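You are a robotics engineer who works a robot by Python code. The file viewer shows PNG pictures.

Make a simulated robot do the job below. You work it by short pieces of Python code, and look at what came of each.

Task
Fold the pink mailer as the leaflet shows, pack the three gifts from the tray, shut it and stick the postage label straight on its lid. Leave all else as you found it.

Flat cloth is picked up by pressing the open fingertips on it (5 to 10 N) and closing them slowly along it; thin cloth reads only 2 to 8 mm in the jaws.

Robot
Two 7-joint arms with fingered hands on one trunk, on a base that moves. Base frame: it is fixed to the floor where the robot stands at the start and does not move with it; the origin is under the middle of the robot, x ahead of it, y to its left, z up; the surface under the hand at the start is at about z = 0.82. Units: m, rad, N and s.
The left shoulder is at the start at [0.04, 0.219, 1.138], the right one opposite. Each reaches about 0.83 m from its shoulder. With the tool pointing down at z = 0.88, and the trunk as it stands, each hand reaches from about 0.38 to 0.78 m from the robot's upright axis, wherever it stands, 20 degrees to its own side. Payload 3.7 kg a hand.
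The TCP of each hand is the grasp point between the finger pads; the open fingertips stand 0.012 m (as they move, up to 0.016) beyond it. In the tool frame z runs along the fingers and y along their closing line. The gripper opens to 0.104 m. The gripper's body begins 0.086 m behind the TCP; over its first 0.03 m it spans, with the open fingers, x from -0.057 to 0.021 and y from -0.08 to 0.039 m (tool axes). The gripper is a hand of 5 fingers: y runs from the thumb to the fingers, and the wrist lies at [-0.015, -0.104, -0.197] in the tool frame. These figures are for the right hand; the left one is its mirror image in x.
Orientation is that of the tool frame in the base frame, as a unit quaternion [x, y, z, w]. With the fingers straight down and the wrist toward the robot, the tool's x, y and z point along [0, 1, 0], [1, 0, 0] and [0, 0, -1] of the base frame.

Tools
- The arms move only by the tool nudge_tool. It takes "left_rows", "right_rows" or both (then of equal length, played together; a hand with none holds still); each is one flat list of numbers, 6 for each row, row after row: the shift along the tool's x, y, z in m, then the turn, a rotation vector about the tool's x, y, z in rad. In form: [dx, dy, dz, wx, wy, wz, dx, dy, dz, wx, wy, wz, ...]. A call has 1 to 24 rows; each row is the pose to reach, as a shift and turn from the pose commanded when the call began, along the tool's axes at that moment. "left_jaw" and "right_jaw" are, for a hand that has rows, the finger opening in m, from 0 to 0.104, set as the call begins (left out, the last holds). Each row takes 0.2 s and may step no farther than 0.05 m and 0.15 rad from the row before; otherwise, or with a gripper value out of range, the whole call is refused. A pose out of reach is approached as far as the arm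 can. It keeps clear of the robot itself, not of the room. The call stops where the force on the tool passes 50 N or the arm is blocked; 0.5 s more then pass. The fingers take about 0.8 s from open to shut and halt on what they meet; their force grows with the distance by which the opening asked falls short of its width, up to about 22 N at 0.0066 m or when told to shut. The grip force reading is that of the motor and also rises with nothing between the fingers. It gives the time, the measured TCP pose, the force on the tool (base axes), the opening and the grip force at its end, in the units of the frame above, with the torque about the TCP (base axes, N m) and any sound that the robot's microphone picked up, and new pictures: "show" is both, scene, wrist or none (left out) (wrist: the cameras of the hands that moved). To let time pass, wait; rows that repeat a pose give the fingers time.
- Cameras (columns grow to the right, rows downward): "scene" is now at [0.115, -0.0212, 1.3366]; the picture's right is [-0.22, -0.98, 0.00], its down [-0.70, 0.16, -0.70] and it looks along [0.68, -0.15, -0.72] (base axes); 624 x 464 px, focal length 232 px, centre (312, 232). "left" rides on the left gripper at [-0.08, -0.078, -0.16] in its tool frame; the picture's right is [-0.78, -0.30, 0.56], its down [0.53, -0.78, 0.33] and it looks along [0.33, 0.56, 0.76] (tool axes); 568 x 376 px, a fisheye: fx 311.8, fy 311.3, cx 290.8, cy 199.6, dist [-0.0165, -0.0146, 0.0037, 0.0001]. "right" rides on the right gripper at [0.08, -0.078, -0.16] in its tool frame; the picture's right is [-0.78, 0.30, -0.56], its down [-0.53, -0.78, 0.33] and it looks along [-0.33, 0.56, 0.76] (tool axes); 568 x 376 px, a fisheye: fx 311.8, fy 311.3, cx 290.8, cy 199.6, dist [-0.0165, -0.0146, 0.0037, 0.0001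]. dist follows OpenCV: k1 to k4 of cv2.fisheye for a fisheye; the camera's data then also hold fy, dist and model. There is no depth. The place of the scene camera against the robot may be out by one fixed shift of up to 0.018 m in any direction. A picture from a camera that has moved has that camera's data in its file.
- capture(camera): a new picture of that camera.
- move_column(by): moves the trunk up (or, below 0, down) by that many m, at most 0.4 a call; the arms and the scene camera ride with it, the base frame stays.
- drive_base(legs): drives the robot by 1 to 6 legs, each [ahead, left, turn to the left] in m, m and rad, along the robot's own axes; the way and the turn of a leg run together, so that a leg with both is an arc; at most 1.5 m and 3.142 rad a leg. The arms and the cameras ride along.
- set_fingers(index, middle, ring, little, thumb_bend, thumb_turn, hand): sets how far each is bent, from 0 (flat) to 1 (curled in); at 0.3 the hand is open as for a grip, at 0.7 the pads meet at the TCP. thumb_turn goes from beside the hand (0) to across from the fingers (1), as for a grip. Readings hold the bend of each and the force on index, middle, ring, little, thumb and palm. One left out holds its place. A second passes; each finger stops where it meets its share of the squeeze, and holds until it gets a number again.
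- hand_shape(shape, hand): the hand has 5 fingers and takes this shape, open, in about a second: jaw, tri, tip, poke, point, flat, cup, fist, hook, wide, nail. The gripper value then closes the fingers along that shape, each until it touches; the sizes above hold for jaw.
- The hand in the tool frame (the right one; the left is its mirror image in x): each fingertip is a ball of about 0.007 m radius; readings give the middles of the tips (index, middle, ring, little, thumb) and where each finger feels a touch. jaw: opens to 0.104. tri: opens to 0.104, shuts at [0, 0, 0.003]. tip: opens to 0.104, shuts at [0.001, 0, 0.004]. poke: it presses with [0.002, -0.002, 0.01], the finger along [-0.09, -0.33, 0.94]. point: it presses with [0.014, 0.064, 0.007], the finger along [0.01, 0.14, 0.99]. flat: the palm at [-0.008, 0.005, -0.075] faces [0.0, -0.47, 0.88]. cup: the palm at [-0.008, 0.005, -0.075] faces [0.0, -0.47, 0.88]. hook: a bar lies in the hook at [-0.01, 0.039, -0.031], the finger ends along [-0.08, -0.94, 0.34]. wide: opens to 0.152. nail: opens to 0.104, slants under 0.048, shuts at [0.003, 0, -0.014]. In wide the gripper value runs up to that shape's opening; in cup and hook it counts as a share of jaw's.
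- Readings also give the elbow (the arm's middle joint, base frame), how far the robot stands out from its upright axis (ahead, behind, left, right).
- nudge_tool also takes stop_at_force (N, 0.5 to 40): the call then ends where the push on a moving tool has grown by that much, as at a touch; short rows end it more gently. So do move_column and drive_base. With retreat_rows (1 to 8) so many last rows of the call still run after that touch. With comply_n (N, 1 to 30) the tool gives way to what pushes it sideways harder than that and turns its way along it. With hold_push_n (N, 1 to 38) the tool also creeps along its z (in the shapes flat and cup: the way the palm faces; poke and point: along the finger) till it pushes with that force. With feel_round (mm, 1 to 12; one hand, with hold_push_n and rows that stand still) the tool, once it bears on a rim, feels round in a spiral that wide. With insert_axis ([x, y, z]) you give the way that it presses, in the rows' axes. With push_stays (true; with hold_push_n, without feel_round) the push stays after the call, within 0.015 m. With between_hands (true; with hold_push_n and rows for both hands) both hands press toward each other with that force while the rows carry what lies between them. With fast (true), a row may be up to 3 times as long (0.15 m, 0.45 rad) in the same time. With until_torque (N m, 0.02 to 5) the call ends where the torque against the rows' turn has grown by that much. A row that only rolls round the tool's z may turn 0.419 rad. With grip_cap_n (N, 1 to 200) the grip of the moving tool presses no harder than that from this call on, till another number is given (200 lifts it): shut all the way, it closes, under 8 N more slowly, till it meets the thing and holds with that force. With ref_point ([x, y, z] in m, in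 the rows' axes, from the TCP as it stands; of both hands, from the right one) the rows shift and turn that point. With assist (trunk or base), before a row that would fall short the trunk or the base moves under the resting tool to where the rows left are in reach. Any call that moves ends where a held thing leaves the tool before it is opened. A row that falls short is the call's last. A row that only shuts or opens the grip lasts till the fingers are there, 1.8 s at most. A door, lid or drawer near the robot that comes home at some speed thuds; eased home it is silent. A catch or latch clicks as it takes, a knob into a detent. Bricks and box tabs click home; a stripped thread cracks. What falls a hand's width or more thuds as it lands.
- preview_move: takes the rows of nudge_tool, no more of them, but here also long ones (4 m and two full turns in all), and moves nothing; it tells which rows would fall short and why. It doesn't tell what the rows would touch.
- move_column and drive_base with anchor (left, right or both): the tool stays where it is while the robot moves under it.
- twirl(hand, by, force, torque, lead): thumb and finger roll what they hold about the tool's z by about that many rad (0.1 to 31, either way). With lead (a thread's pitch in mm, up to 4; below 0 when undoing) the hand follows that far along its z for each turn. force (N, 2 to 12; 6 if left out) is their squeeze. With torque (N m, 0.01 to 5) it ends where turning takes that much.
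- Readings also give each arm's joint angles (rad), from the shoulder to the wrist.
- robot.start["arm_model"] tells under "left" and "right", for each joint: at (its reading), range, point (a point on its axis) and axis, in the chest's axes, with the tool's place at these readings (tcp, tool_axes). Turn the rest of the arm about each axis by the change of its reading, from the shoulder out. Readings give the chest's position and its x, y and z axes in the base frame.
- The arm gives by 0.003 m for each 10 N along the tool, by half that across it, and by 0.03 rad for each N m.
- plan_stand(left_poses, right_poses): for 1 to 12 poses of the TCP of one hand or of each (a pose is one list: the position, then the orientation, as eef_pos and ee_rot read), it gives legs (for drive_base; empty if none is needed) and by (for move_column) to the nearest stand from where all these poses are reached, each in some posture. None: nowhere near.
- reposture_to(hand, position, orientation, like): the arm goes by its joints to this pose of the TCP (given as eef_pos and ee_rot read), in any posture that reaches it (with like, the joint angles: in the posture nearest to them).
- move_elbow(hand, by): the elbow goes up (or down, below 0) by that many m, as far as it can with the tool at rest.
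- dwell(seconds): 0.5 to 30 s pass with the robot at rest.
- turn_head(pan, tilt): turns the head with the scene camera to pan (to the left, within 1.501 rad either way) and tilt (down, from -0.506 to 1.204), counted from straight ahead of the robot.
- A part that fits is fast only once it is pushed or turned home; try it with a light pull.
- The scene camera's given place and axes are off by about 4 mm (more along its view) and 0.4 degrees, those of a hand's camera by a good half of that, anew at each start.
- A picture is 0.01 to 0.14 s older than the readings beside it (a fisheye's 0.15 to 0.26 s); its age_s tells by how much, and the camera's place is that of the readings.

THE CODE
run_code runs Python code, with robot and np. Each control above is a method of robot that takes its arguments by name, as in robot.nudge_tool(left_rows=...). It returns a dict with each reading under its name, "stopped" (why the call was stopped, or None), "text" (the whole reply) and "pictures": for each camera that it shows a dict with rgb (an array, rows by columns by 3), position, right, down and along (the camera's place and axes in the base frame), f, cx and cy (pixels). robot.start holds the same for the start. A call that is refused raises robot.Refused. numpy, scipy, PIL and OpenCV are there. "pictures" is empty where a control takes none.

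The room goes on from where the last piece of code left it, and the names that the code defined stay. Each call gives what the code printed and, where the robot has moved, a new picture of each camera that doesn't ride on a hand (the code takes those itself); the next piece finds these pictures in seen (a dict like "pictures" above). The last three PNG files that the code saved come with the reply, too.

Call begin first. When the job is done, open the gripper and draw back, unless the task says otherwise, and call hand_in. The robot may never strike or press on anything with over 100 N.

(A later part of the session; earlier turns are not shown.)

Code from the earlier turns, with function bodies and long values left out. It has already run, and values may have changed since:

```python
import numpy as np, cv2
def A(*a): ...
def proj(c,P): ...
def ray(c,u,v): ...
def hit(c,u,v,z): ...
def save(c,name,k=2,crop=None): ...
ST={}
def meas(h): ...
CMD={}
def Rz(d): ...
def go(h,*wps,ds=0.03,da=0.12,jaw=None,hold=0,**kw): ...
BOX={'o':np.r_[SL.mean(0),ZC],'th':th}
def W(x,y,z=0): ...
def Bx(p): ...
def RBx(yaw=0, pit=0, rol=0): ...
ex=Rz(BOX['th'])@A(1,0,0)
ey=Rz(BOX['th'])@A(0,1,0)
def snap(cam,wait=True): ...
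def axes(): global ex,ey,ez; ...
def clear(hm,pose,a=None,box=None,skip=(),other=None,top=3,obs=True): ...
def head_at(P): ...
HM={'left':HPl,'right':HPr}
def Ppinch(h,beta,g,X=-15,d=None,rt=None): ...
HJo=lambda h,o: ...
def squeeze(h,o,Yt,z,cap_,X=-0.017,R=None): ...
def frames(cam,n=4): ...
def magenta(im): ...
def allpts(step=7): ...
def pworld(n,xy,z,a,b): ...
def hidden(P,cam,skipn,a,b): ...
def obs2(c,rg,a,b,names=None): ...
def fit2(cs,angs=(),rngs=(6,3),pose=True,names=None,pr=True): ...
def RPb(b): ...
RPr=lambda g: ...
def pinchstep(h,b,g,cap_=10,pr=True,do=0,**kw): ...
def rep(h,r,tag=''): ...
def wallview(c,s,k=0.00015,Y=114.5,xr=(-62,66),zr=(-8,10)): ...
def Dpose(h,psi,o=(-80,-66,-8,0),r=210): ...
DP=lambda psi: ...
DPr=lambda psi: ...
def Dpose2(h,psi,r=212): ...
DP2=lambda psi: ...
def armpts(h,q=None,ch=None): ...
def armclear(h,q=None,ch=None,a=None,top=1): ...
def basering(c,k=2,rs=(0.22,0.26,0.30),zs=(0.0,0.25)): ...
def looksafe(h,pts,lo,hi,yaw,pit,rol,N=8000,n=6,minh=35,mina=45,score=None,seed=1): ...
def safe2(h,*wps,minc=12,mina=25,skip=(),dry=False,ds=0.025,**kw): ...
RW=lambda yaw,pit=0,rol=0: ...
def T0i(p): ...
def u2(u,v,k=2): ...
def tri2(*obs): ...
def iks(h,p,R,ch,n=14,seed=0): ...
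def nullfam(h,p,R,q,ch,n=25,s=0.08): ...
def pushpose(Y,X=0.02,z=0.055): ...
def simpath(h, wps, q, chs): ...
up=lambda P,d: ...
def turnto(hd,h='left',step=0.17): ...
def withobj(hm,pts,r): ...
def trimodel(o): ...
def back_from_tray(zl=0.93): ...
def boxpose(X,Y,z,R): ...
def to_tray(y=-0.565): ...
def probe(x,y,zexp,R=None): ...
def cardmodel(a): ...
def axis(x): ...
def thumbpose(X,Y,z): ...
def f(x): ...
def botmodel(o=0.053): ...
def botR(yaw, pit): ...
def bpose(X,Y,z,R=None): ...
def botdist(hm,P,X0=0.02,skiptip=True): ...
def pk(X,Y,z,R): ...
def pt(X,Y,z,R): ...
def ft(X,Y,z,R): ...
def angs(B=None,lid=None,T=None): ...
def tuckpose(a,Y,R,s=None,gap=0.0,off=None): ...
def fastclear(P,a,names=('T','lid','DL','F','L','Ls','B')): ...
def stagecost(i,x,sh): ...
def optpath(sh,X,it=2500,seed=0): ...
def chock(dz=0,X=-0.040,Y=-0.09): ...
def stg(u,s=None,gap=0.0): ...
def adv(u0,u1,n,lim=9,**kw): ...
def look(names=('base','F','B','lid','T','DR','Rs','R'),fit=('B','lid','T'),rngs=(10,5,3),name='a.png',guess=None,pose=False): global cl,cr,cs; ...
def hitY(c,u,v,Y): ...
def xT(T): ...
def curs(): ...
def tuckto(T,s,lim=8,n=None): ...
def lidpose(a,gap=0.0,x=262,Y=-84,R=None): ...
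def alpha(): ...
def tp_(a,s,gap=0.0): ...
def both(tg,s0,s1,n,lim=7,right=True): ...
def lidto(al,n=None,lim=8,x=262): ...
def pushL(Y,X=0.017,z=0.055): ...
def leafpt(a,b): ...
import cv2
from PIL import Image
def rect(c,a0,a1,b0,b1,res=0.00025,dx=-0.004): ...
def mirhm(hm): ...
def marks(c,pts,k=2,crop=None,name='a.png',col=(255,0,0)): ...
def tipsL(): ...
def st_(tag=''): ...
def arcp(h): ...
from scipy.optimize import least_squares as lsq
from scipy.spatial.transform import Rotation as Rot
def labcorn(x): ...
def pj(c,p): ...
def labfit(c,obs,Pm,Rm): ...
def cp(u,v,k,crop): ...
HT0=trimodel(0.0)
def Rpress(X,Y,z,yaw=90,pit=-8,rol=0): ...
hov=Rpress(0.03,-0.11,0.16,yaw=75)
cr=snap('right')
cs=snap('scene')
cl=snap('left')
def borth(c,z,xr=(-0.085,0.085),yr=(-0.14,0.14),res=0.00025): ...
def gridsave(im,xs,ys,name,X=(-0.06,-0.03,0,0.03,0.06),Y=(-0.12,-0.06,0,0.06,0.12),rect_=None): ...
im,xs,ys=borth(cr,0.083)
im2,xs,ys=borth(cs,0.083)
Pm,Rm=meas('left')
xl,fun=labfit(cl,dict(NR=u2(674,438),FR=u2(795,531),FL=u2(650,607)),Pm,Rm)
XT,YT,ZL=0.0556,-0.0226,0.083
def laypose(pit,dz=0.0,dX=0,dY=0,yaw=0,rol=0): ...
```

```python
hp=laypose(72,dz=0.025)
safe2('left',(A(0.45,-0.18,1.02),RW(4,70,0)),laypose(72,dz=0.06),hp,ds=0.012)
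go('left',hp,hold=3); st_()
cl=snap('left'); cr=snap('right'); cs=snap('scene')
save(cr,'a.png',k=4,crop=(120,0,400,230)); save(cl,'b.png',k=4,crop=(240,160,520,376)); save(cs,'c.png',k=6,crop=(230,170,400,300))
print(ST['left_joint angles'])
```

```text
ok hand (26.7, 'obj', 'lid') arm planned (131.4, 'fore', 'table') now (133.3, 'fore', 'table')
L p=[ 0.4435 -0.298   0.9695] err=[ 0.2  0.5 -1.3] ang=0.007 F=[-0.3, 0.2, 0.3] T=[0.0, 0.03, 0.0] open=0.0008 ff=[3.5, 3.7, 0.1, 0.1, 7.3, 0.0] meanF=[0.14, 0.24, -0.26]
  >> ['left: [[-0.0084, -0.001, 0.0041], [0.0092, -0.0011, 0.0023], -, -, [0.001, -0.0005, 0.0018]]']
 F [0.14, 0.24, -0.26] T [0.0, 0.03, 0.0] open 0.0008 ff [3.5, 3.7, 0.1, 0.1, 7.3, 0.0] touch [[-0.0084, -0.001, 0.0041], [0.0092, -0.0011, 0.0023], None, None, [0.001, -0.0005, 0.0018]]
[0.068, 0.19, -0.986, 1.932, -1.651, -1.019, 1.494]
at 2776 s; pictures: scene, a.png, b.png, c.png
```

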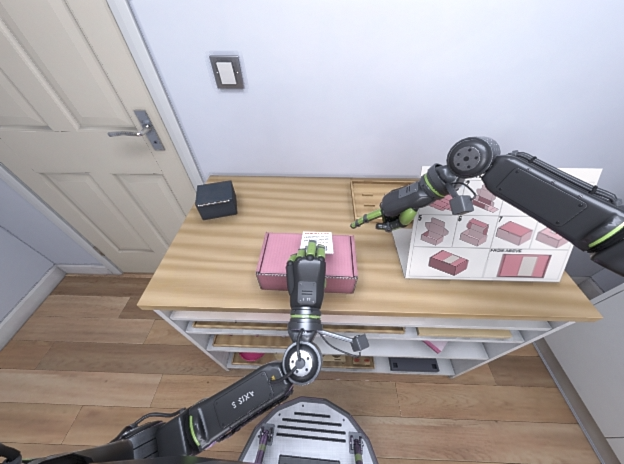

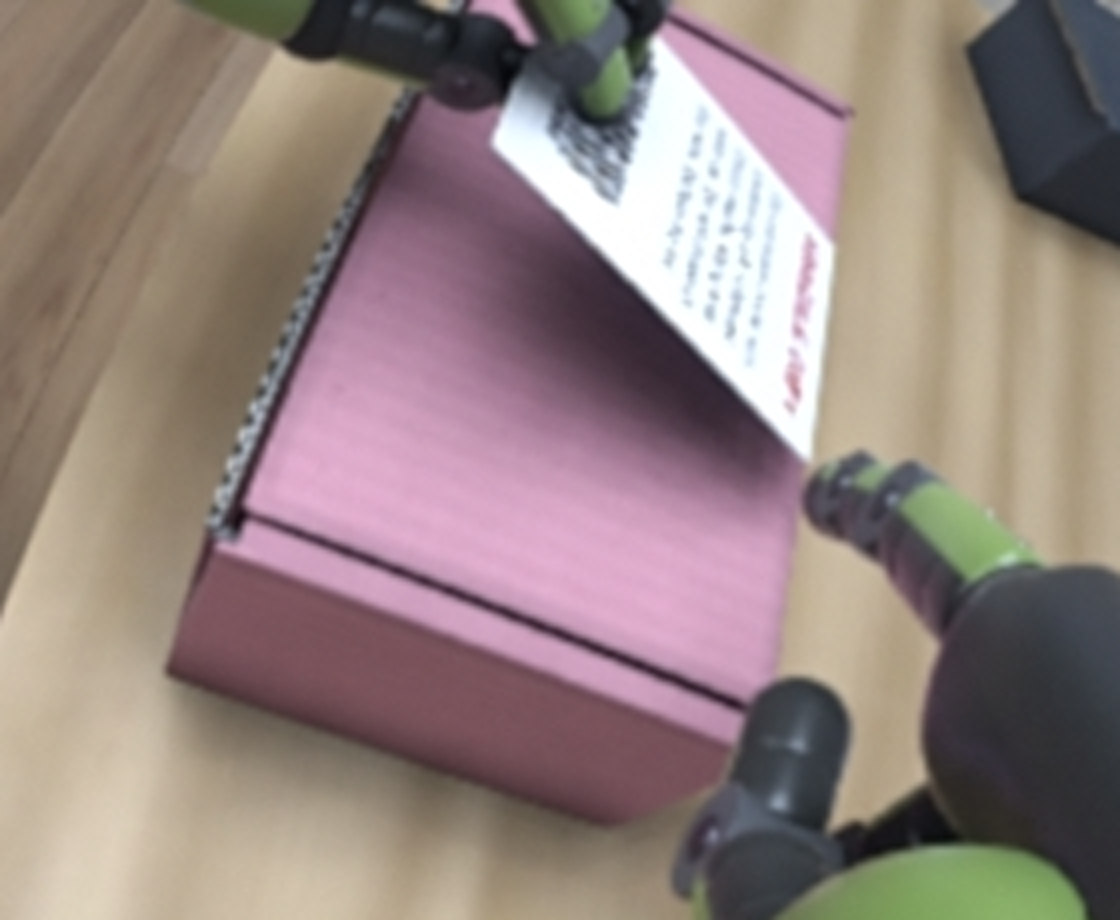

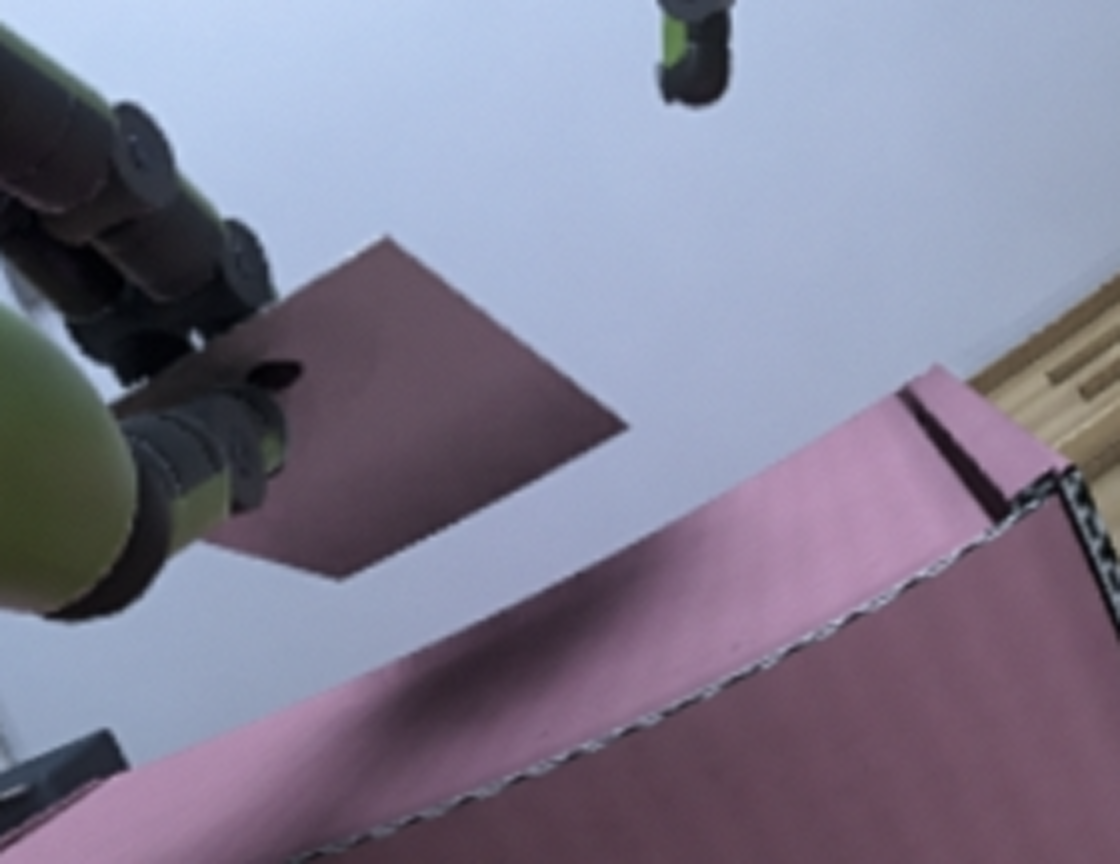

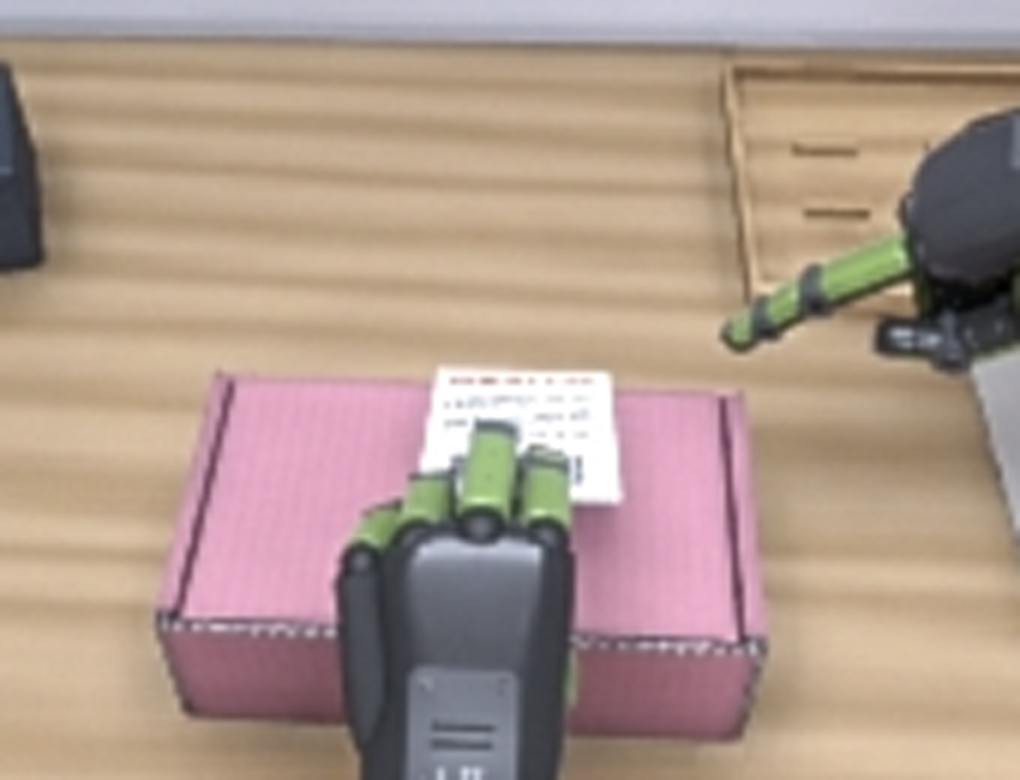

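```python
def T3(*o):
    # o: (cam,(u,v)) raw px
    def res(p): return np.concatenate([(pj(c,p)-np.array(uv))*w for c,uv,w in o])
    s=lsq(res,W(0,0,0.1),x_scale=0.001); return s.x,np.round(s.fun,2)
cR_=(120,0); cL_=(240,160); cS_=(230,170)
obs={'NR':[(cr,cp(491,147,4,cR_),1),(cl,cp(386,235,4,cL_),1)],
     'FR':[(cr,cp(807,463,4,cR_),1),(cl,cp(630,426,4,cL_),1)],
     'FL':[(cr,cp(834,243,4,cR_),1),(cl,cp(341,579,4,cL_),1)],
     'gFR':[(cr,cp(243,514,4,cR_),1),(cl,cp(1000,518,4,cL_),1)]}
Q={}
for k,o in obs.items():
    p,f=T3(*o); Q[k]=Bx(p); print(k,np.round(Bx(p)*1000,1),f)
Pm,Rm=meas('left'); C=labcorn(xl)
for k in C: print('model',k,np.round(Bx(Pm+Rm@C[k])*1000,1))
# scene check
for k,uv in dict(FL=(438,367),FR=(611,373),NR=(622,502)).items():
    u,v=cp(*uv,6,cS_); print('scene',k,np.round(Bx(hit(cs,u,v,0.822+Q[k][2]))*1000,1))
for k,uv in dict(BR=(726,396),BL=(233,378),FR=(745,637),FL=(181,612)).items():
    u,v=cp(*uv,6,cS_); print('scene gap',k,np.round(Bx(hit(cs,u,v,0.905))*1000,1))
u,v=cp(900,391,4,cL_); d=ray(cl,u,v); d=d[1] if isinstance(d,tuple) else d
t=(0.066-Bx(cl['position'])[0])/(d@ex); print('left gap BR at X=66',np.round(Bx(cl['position']+t*d)*1000,1))
for uv in [(900,391),(600,563),(300,705),(130,771)]:
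    u,v=cp(*uv,4,cL_); d=ray(cl,u,v); d=d[1] if isinstance(d,tuple) else d
    t=(0.066-Bx(cl['position'])[0])/(d@ex); print('left back edge',np.round(Bx(cl['position']+t*d)*1000,1))
```

```text
NR [-51.3 -61.5 150.5] [ 0.07 -0.46  0.31  0.08]
FR [ 53.2 -60.1 105.6] [ 0.16 -0.4   0.38  0.06]
FL [ 51.7  14.7 106.5] [-0.28  1.05 -0.83 -0.24]
gFR [ -63.  -113.6   79.9] [ 1.84 -2.85  2.06  0.13]
model NR [-47.9 -60.  151.1]
model NL [-48.2  15.2 151.5]
model FR [ 55.7 -59.4 106.1]
model FL [ 55.4  15.8 106.5]
scene FL [ 58.2  16.4 106.5]
scene FR [ 59.3 -60.9 105.6]
scene NR [-46.1 -61.6 150.5]
scene gap BR [  68.1 -115.3   83. ]
scene gap BL [ 67.9 113.8  83. ]
scene gap FR [ -60. -115.   83.]
scene gap FL [-59.7 112.4  83. ]
left gap BR at X=66 [  66.  -113.7   80.5]
left back edge [  66.  -113.7   80.5]
left back edge [ 66.  -36.9  80.6]
left back edge [66.  46.5 80.5]
left back edge [ 66.  102.4  80.9]
at 2776 s; pictures: none, as the robot has not moved
```

```python
cor=dict(dX=0.0025,dY=0.002,yaw=-0.6)
hp=laypose(72,dz=0.008,**cor)
go('left',hp,ds=0.003,hold=4); st_()
cl=snap('left'); cr=snap('right'); cs=snap('scene')
save(cr,'a.png',k=6,crop=(210,0,370,160)); save(cl,'b.png',k=6,crop=(290,200,480,340)); save(cs,'c.png',k=8,crop=(245,210,375,300))
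```

```text
L p=[ 0.4456 -0.295   0.9544] err=[-0.2  0.5  0.6] ang=0.007 F=[0.5, 0.7, 0.4] T=[0.01, -0.02, -0.01] open=0.0000 ff=[3.4, 3.9, 0.1, 0.1, 7.4, 0.0] meanF=[0.13, 0.01, 0.02]
  >> ['left: [[-0.0083, -0.0019, 0.0025], [0.0082, -0.0005, 0.0034], -, -, [0.0001, -0.0018, 0.0034]]']
 F [0.13, 0.01, 0.02] T [0.01, -0.02, -0.01] open 0.0 ff [3.4, 3.9, 0.1, 0.1, 7.4, 0.0] touch [[-0.0083, -0.0019, 0.0025], [0.0082, -0.0005, 0.0034], None, None, [0.0001, -0.0018, 0.0034]]
at 2779 s; pictures: scene, a.png, b.png, c.png
```

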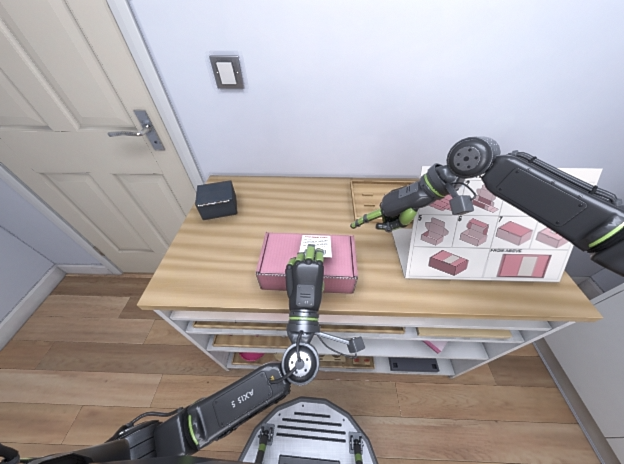

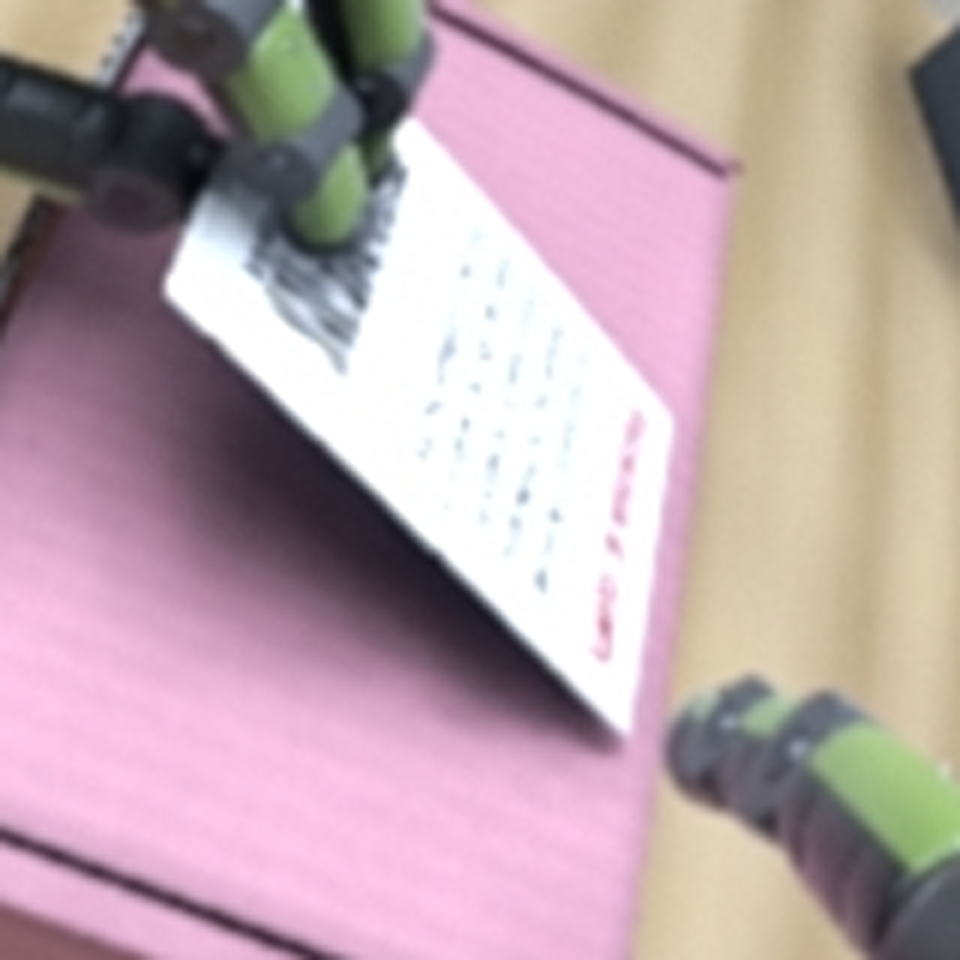

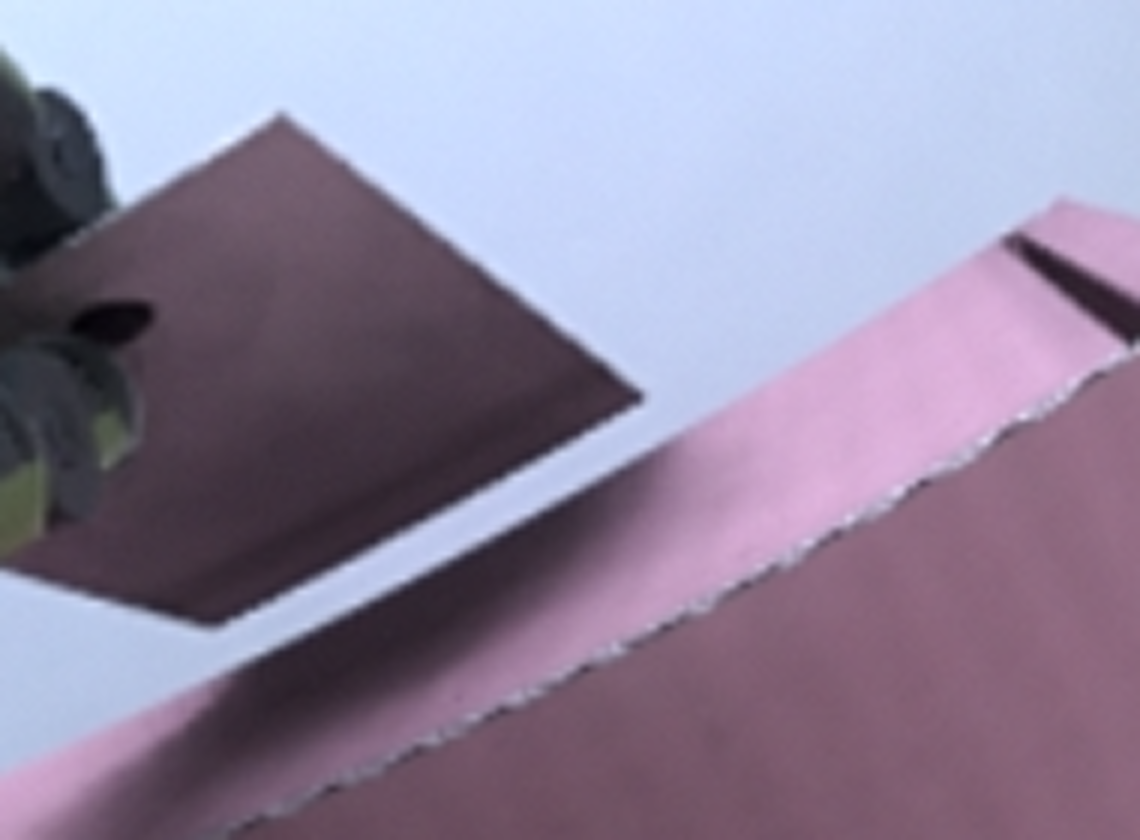

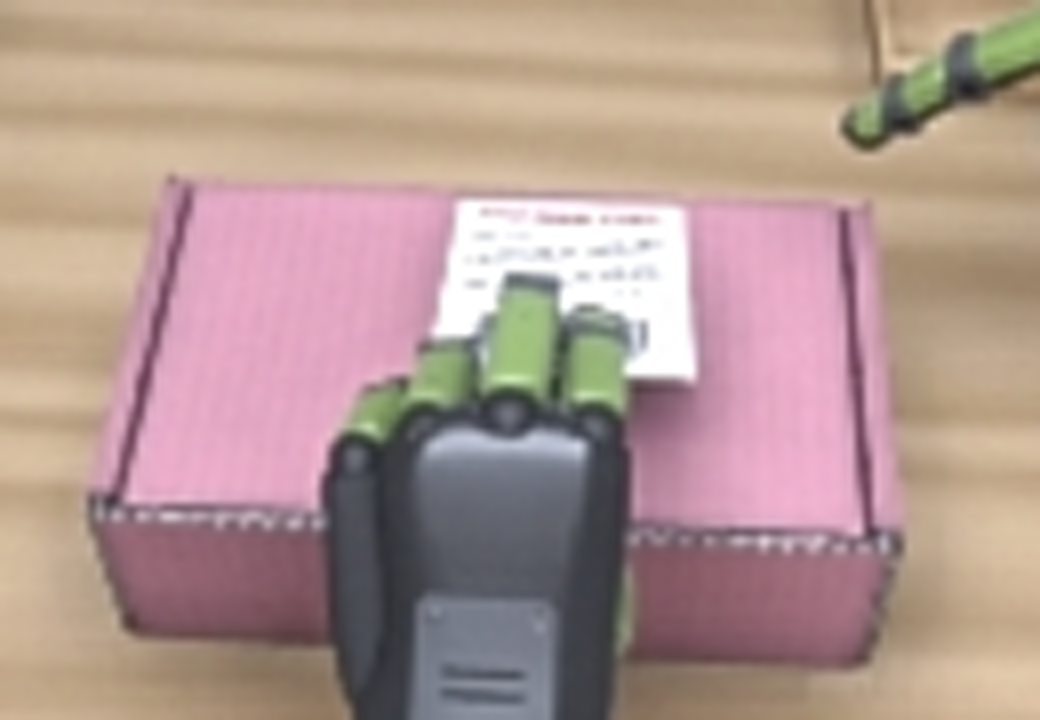

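```python
cR_=(210,0); cL_=(290,200); cS_=(245,210)
obs={'NR':[(cr,cp(163,292,6,cR_),1),(cl,cp(281,111,6,cL_),1)],
     'FR':[(cr,cp(626,743,6,cR_),1),(cl,cp(648,397,6,cL_),1)],
     'FL':[(cr,cp(674,420,6,cR_),1),(cl,cp(213,630,6,cL_),1)]}
Q={}
for k,o in obs.items():
    p,f=T3(*o); Q[k]=Bx(p); print(k,np.round(Bx(p)*1000,1),f)
print('long',np.degrees(np.arctan2(Q['FR'][1]-Q['NR'][1],Q['FR'][0]-Q['NR'][0])),'far',np.degrees(np.arctan2(Q['FR'][0]-Q['FL'][0],Q['FL'][1]-Q['FR'][1])))
def atX(c,uv,X):
    d=ray(c,*uv); d=d[1] if isinstance(d,tuple) else d
    t=(X-Bx(c['position'])[0])/(d@ex); return np.round(Bx(c['position']+t*d)*1000,1)
for uv in [(1005,240),(680,436),(240,666),(10,773)]: print('left back edge',atX(cl,cp(*uv,6,cL_),0.066))
for uv in [(731,200),(700,470),(660,760),(632,950)]: print('right back edge',np.round(Bx(hit(cr,*cp(*uv,6,cR_),0.903))*1000,1))
for k,uv in dict(FL=(458,198),FR=(688,207),NR=(697,381)).items():
    u,v=cp(*uv,8,cS_); print('scene',k,np.round(Bx(hit(cs,u,v,0.824+Q[k][2]))*1000,1))
for k,uv in dict(BR=(843,207),BL=(189,183),FR=(868,532),FL=(118,498)).items():
    u,v=cp(*uv,8,cS_); print('scene gap',k,np.round(Bx(hit(cs,u,v,0.905))*1000,1))
```

```text
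NR [-49.6 -59.4 134.5] [ 0.12 -0.83  0.53  0.12]
FR [ 55.9 -59.4  89.6] [ 0.47 -1.18  1.06  0.15]
FL [55.3 16.  90. ] [-0.03  0.12 -0.09 -0.02]
long 0.019375668647377088 far 0.4490151877188614
left back edge [  66.  -113.7   81.9]
left back edge [ 66.  -58.5  82. ]
left back edge [66.  19.4 82.1]
left back edge [66.  65.7 81.9]
right back edge [ 67.1 106.1  81. ]
right back edge [68.  17.3 81. ]
right back edge [ 67.8 -54.1  81. ]
right back edge [ 67.6 -92.8  81. ]
scene FL [58.1 19.  92. ]
scene FR [ 58.3 -59.4  91.6]
scene NR [-47.  -59.  136.5]
scene gap BR [  68.5 -113.5   83. ]
scene gap BL [ 68.3 114.6  83. ]
scene gap FR [ -61.  -113.3   83. ]
scene gap FL [-60.5 113.3  83. ]
at 2779 s; pictures: none, as the robot has not moved
```

```python
cor=dict(dX=0.0032,dY=0.003,yaw=-0.75)
go('left',laypose(72,dz=0.004,**cor),ds=0.002,hold=3,quiet=True)
p1=laypose(72,dz=-0.001,**cor)
go('left',p1,ds=0.001,hold=3); st_()
cl=snap('left'); save(cl,'b.png',k=6,crop=(290,200,480,340))
C=labcorn(xl); farT=(C['FR']+C['FL'])/2
E0=p1[0]+p1[1]@farT
def arcL(a,pit=72):
    # swing the pinch down about the far edge by a degrees
    v=p1[0]-E0; v2=Rot.from_rotvec(-ey*np.radians(a)).apply(v)
    return (E0+v2,RBx(cor['yaw'],pit,0))
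for a in (0,3,5,7): print(a,np.round(Bx(arcL(a)[0])*1000,1),clear(HT0,arcL(a),top=2))
cr=snap('right'); save(cr,'a.png',k=6,crop=(210,0,370,160))
```

```text
L p=[ 0.4473 -0.2937  0.9453] err=[0.9 0.6 0.5] ang=0.005 F=[0.1, 0.1, 0.6] T=[0.03, 0.01, 0.0] open=0.0000 ff=[3.7, 3.8, 0.1, 0.0, 7.3, 0.0] meanF=[-0.07, 0.05, -0.09]
  >> ['left: [[-0.0079, 0.0002, 0.0035], [0.009, -0.0006, 0.0033], -, -, [0.0, -0.0005, 0.003]]']
 F [-0.07, 0.05, -0.09] T [0.03, 0.01, 0.0] open 0.0 ff [3.7, 3.8, 0.1, 0.0, 7.3, 0.0] touch [[-0.0079, 0.0002, 0.0035], [0.009, -0.0006, 0.0033], None, None, [0.0, -0.0005, 0.003]]
0 [-32.9 -19.  122.8] [(13.5, 't2', 'F'), (13.5, 't2', 'lid')]
3 [-34.9 -19.  118. ] [(8.9, 't2', 'F'), (8.9, 't2', 'lid')]
5 [-36.1 -19.  114.7] [(5.6, 't2', 'F'), (5.9, 't2', 'lid')]
7 [-37.2 -19.  111.4] [(2.4, 't2', 'F'), (2.6, 't2', 'lid')]
at 2783 s; pictures: scene, b.png, a.png
```

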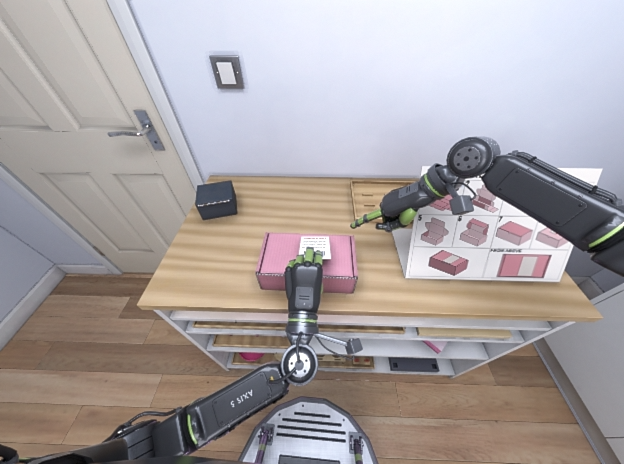

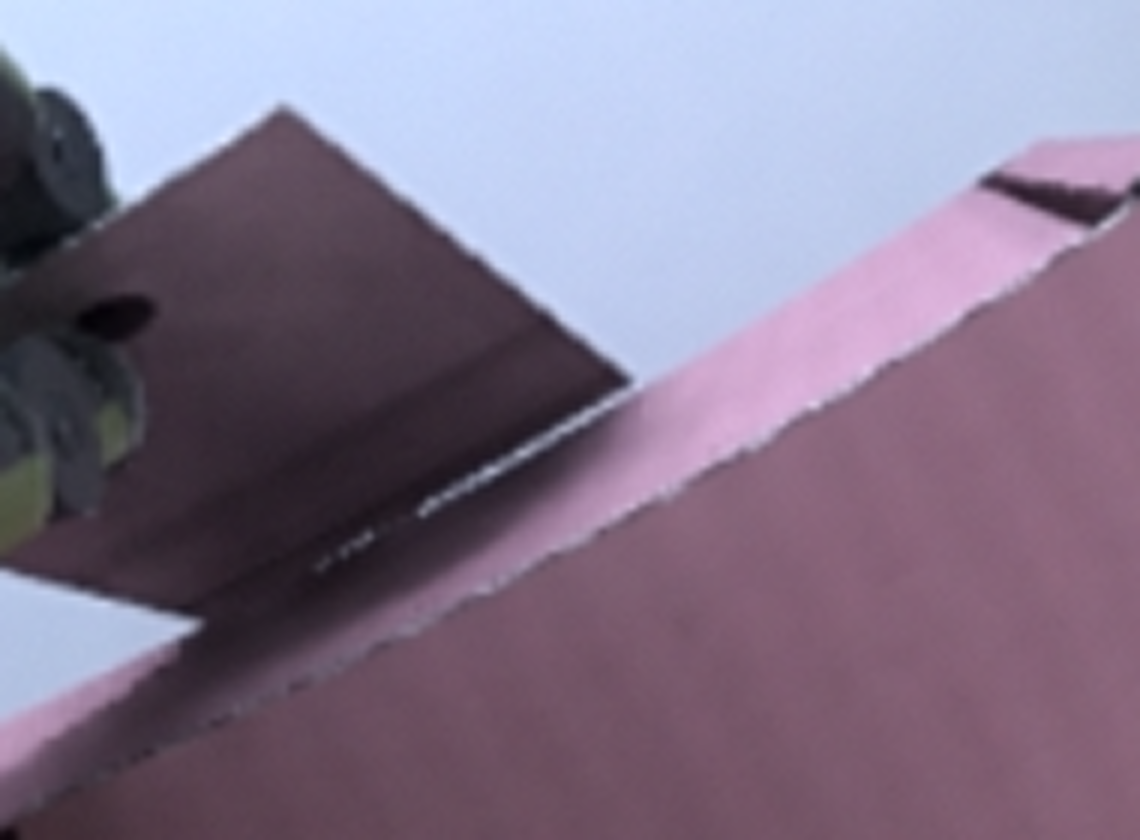

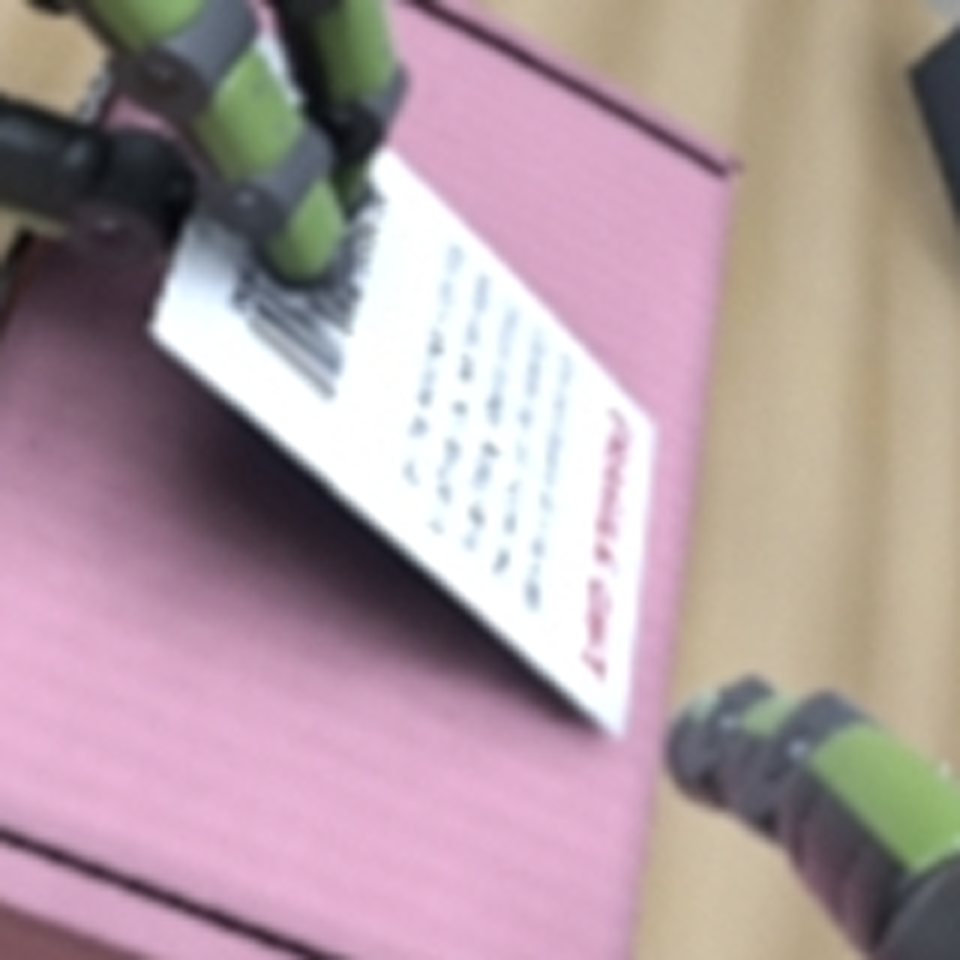

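```python
def edgeR(c,obsd,z=0.903):
    o={k:Bx(hit(c,*uv,z)) for k,uv in obsd.items()}
    for k in o: print(k,np.round(o[k]*1000,1))
    return o
for k,o in {'NR':[(cr,cp(148,330,6,cR_),1),(cl,cp(281,102,6,cL_),1)],'FR':[(cr,cp(617,741,6,cR_),1),(cl,cp(637,381,6,cL_),1)],'FL':[(cr,cp(658,429,6,cR_),1),(cl,cp(207,621,6,cL_),1)]}.items():
    p,f=T3(*o); print(k,np.round(Bx(p)*1000,1),f)
go('left',arcL(3.5),ds=0.001,hold=3); st_()
cl=snap('left'); save(cl,'b.png',k=6,crop=(290,200,480,340))
cr=snap('right'); save(cr,'a.png',k=6,crop=(210,0,370,160))
```

```text
NR [-48.4 -57.8 125.5] [ 0.18 -1.33  0.82  0.16]
FR [ 57. -57.  84.] [ 0.02 -0.05  0.04  0.01]
FL [55.8 17.4 83.3] [-0.22  0.97 -0.73 -0.17]
L p=[ 0.4451 -0.293   0.9396] err=[1.  1.3 0.4] ang=0.004 F=[-0.3, 0.2, -0.6] T=[0.03, 0.01, -0.03] open=0.0000 ff=[3.5, 4.5, 0.0, 0.0, 7.7, 0.1] meanF=[0.09, 0.11, -0.07]
  >> ['left: [[-0.0086, -0.0004, 0.0031], [0.0088, -0.001, 0.0022], -, -, [0.0001, -0.0011, 0.0016]]']
 F [0.09, 0.11, -0.07] T [0.03, 0.01, -0.03] open 0.0 ff [3.5, 4.5, 0.0, 0.0, 7.7, 0.1] touch [[-0.0086, -0.0004, 0.0031], [0.0088, -0.001, 0.0022], None, None, [0.0001, -0.0011, 0.0016]]
at 2787 s; pictures: scene, b.png, a.png
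```

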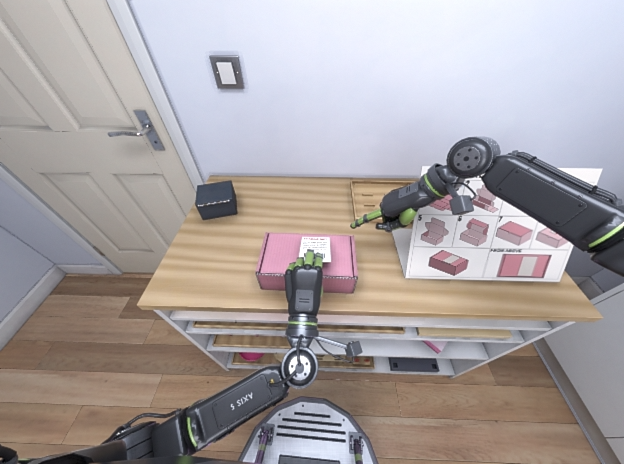

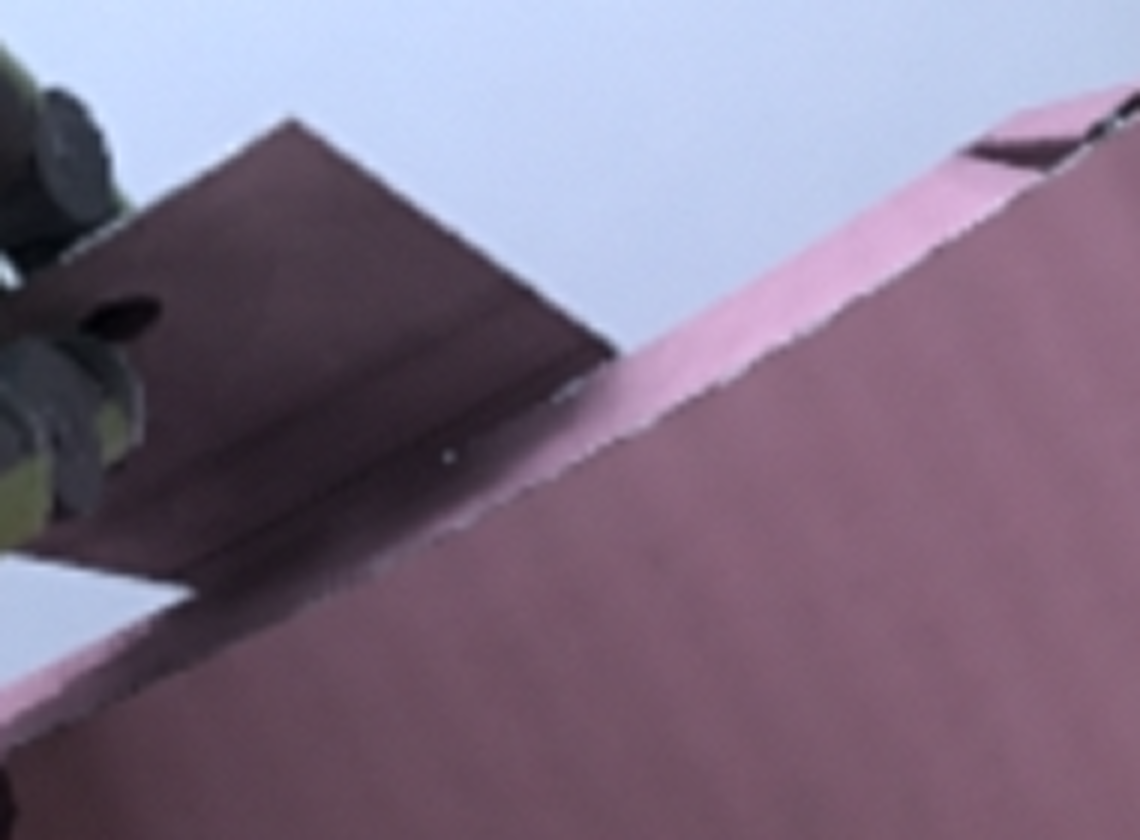

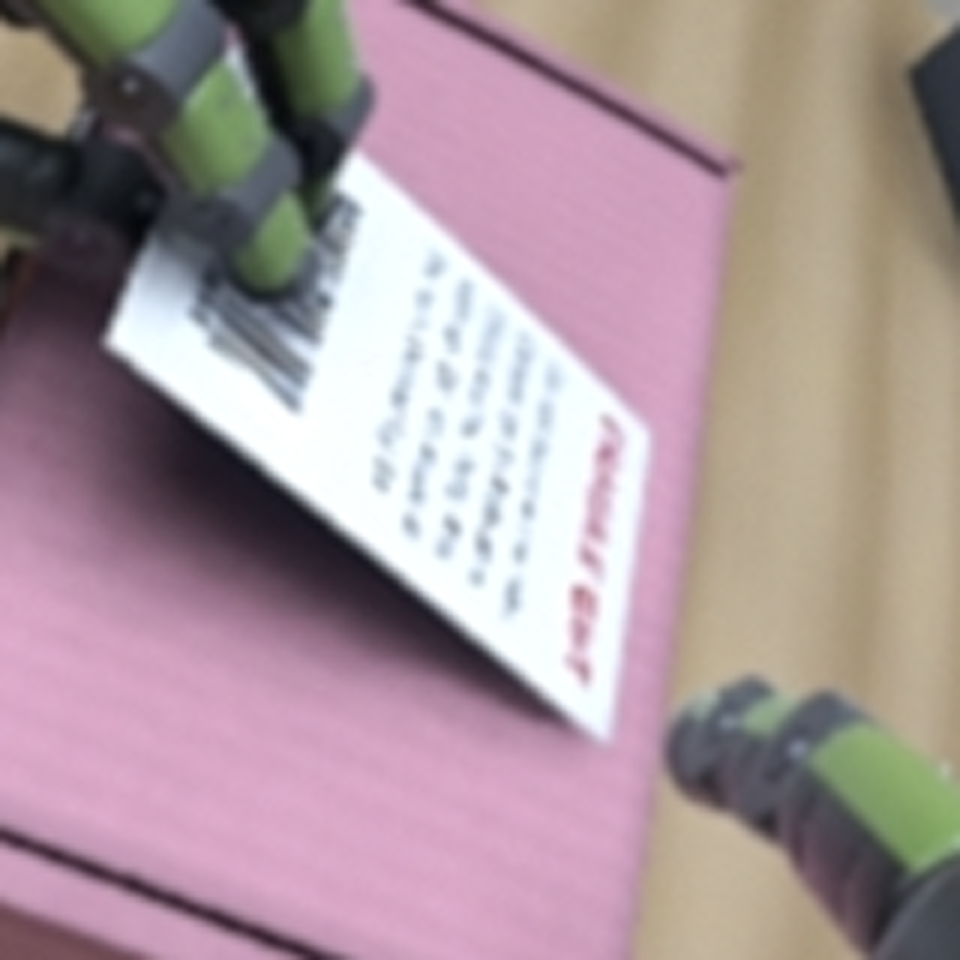

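```python
Q={}
for k,o in {'NR':[(cr,cp(101,345,6,cR_),1),(cl,cp(292,116,6,cL_),1)],'FR':[(cr,cp(605,746,6,cR_),1),(cl,cp(622,355,6,cL_),1)],'FL':[(cr,cp(652,432,6,cR_),1),(cl,cp(199,594,6,cL_),1)]}.items():
    p,f=T3(*o); Q[k]=Bx(p); print(k,np.round(Bx(p)*1000,1),f)
print('long',np.degrees(np.arctan2(Q['FR'][1]-Q['NR'][1],Q['FR'][0]-Q['NR'][0])),'far',np.degrees(np.arctan2(Q['FR'][0]-Q['FL'][0],Q['FL'][1]-Q['FR'][1])))
im,xs,ys=borth(cr,0.082,yr=(-0.14,0.14)); gridsave(im,xs,ys,'a.png')
cs=snap('scene')
im,xs,ys=borth(cs,0.083); gridsave(im,xs,ys,'b.png')
```

```text
NR [-52.6 -58.8 118.4] [ 0.01 -0.09  0.06  0.01]
FR [ 56.  -57.4  81.9] [ 0.05 -0.12  0.11  0.01]
FL [55.7 17.6 81.4] [-0.25  1.12 -0.86 -0.19]
long 0.7223529213430844 far 0.20574552051650916
at 2787 s; pictures: scene, a.png, b.png
```

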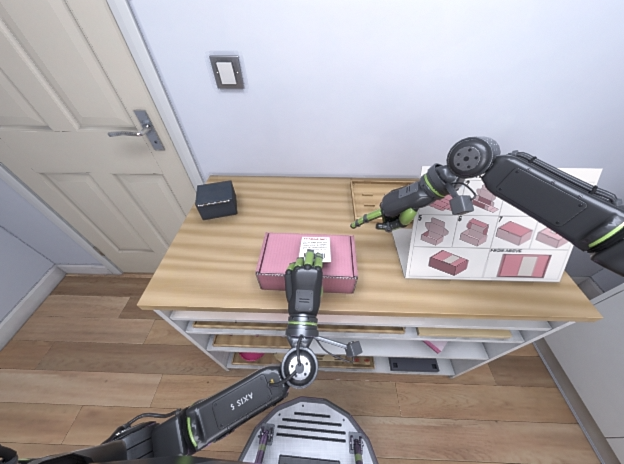

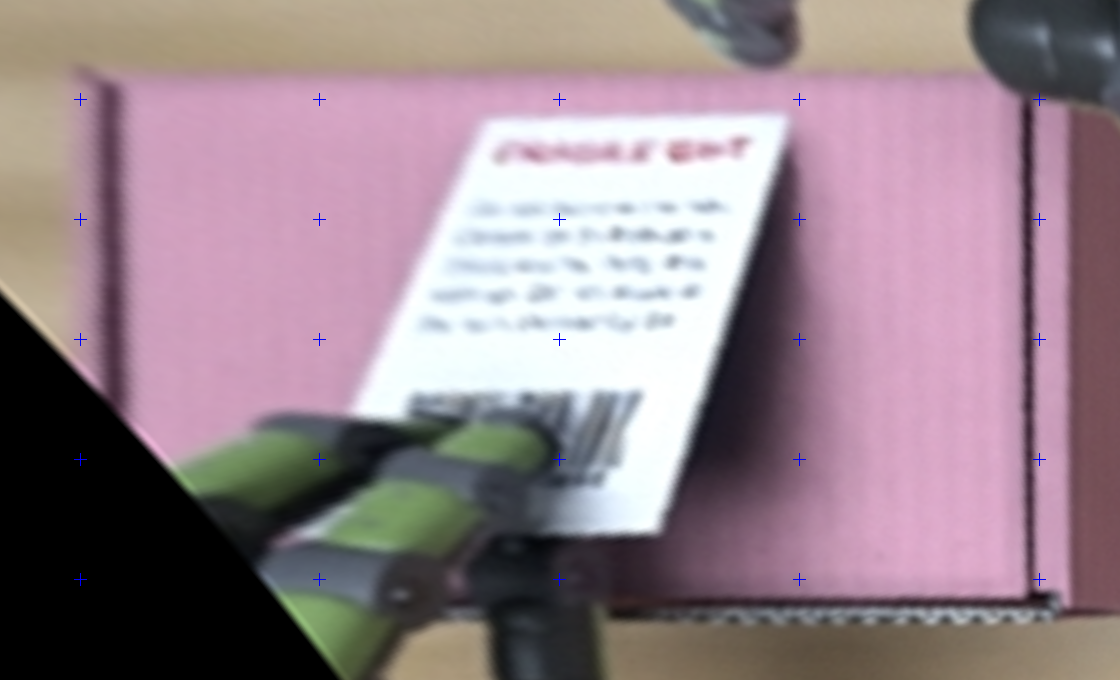

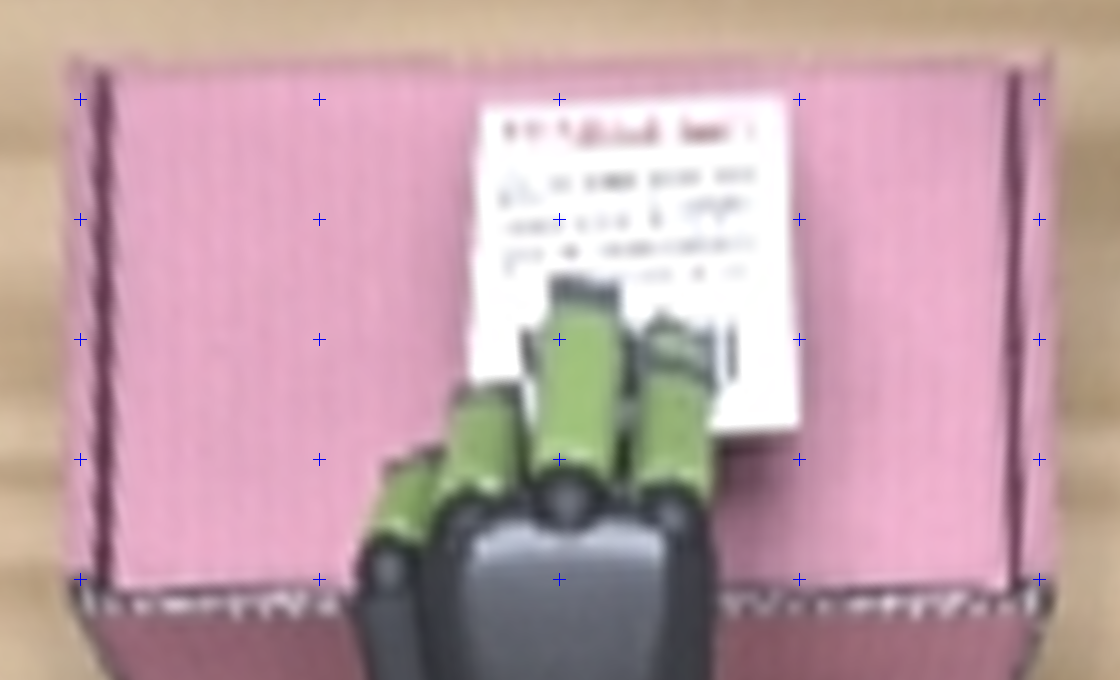

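```python
Pq,Rq=CMD['left']; Cc=W(0.01,-0.02,0.1)
Rr=Rz(-0.6)
go('left',(Cc+Rr@(Pq-Cc)-ey*0.0005,Rr@Rq),hold=3)
HM['left']=HT0
hv=Rpress(0.046,-0.02,0.115,yaw=75)
safe2('right',Rpress(0.046,-0.06,0.135,yaw=75),hv,mina=60,minc=12,ds=0.012)
cr=snap('right'); cl=snap('left')
save(cr,'a.png',k=4,crop=(180,40,400,240)); save(cl,'b.png',k=6,crop=(290,180,480,340))
Pm,Rm=meas('right'); print(Bx(Pm+Rm@np.array(ST['right_fingertips'])[0]))
print(clear(HM['right'],Rpress(0.046,-0.02,0.09,yaw=75),top=5))
```

```text
L p=[ 0.4453 -0.2949  0.9389] err=[ 1.2 -0.6 -0.3] ang=0.006 F=[0.0, 0.6, -0.8] T=[-0.01, -0.04, -0.02] open=0.0000 ff=[3.5, 4.5, 0.1, 0.0, 7.6, 0.0] meanF=[-0.12, 0.4, 0.4]
  >> ['left: [[-0.0091, -0.0003, 0.0038], [0.0086, -0.0009, 0.003], -, -, [0.0, -0.0008, 0.0015]]']
ok hand (25.6, 'i2', 'lid') arm planned (93.8, 'fore', 'leaflet') now (103.3, 'fore', 'leaflet')
[ 0.045 -0.018  0.117]
[(0.6, 'i2', 'lid'), (16.8, 'i2', 'B'), (18.0, 't2', 'DR'), (18.7, 't2', 'Ri'), (18.7, 't2', 'Rs')]
at 2792 s; pictures: scene, a.png, b.png
```

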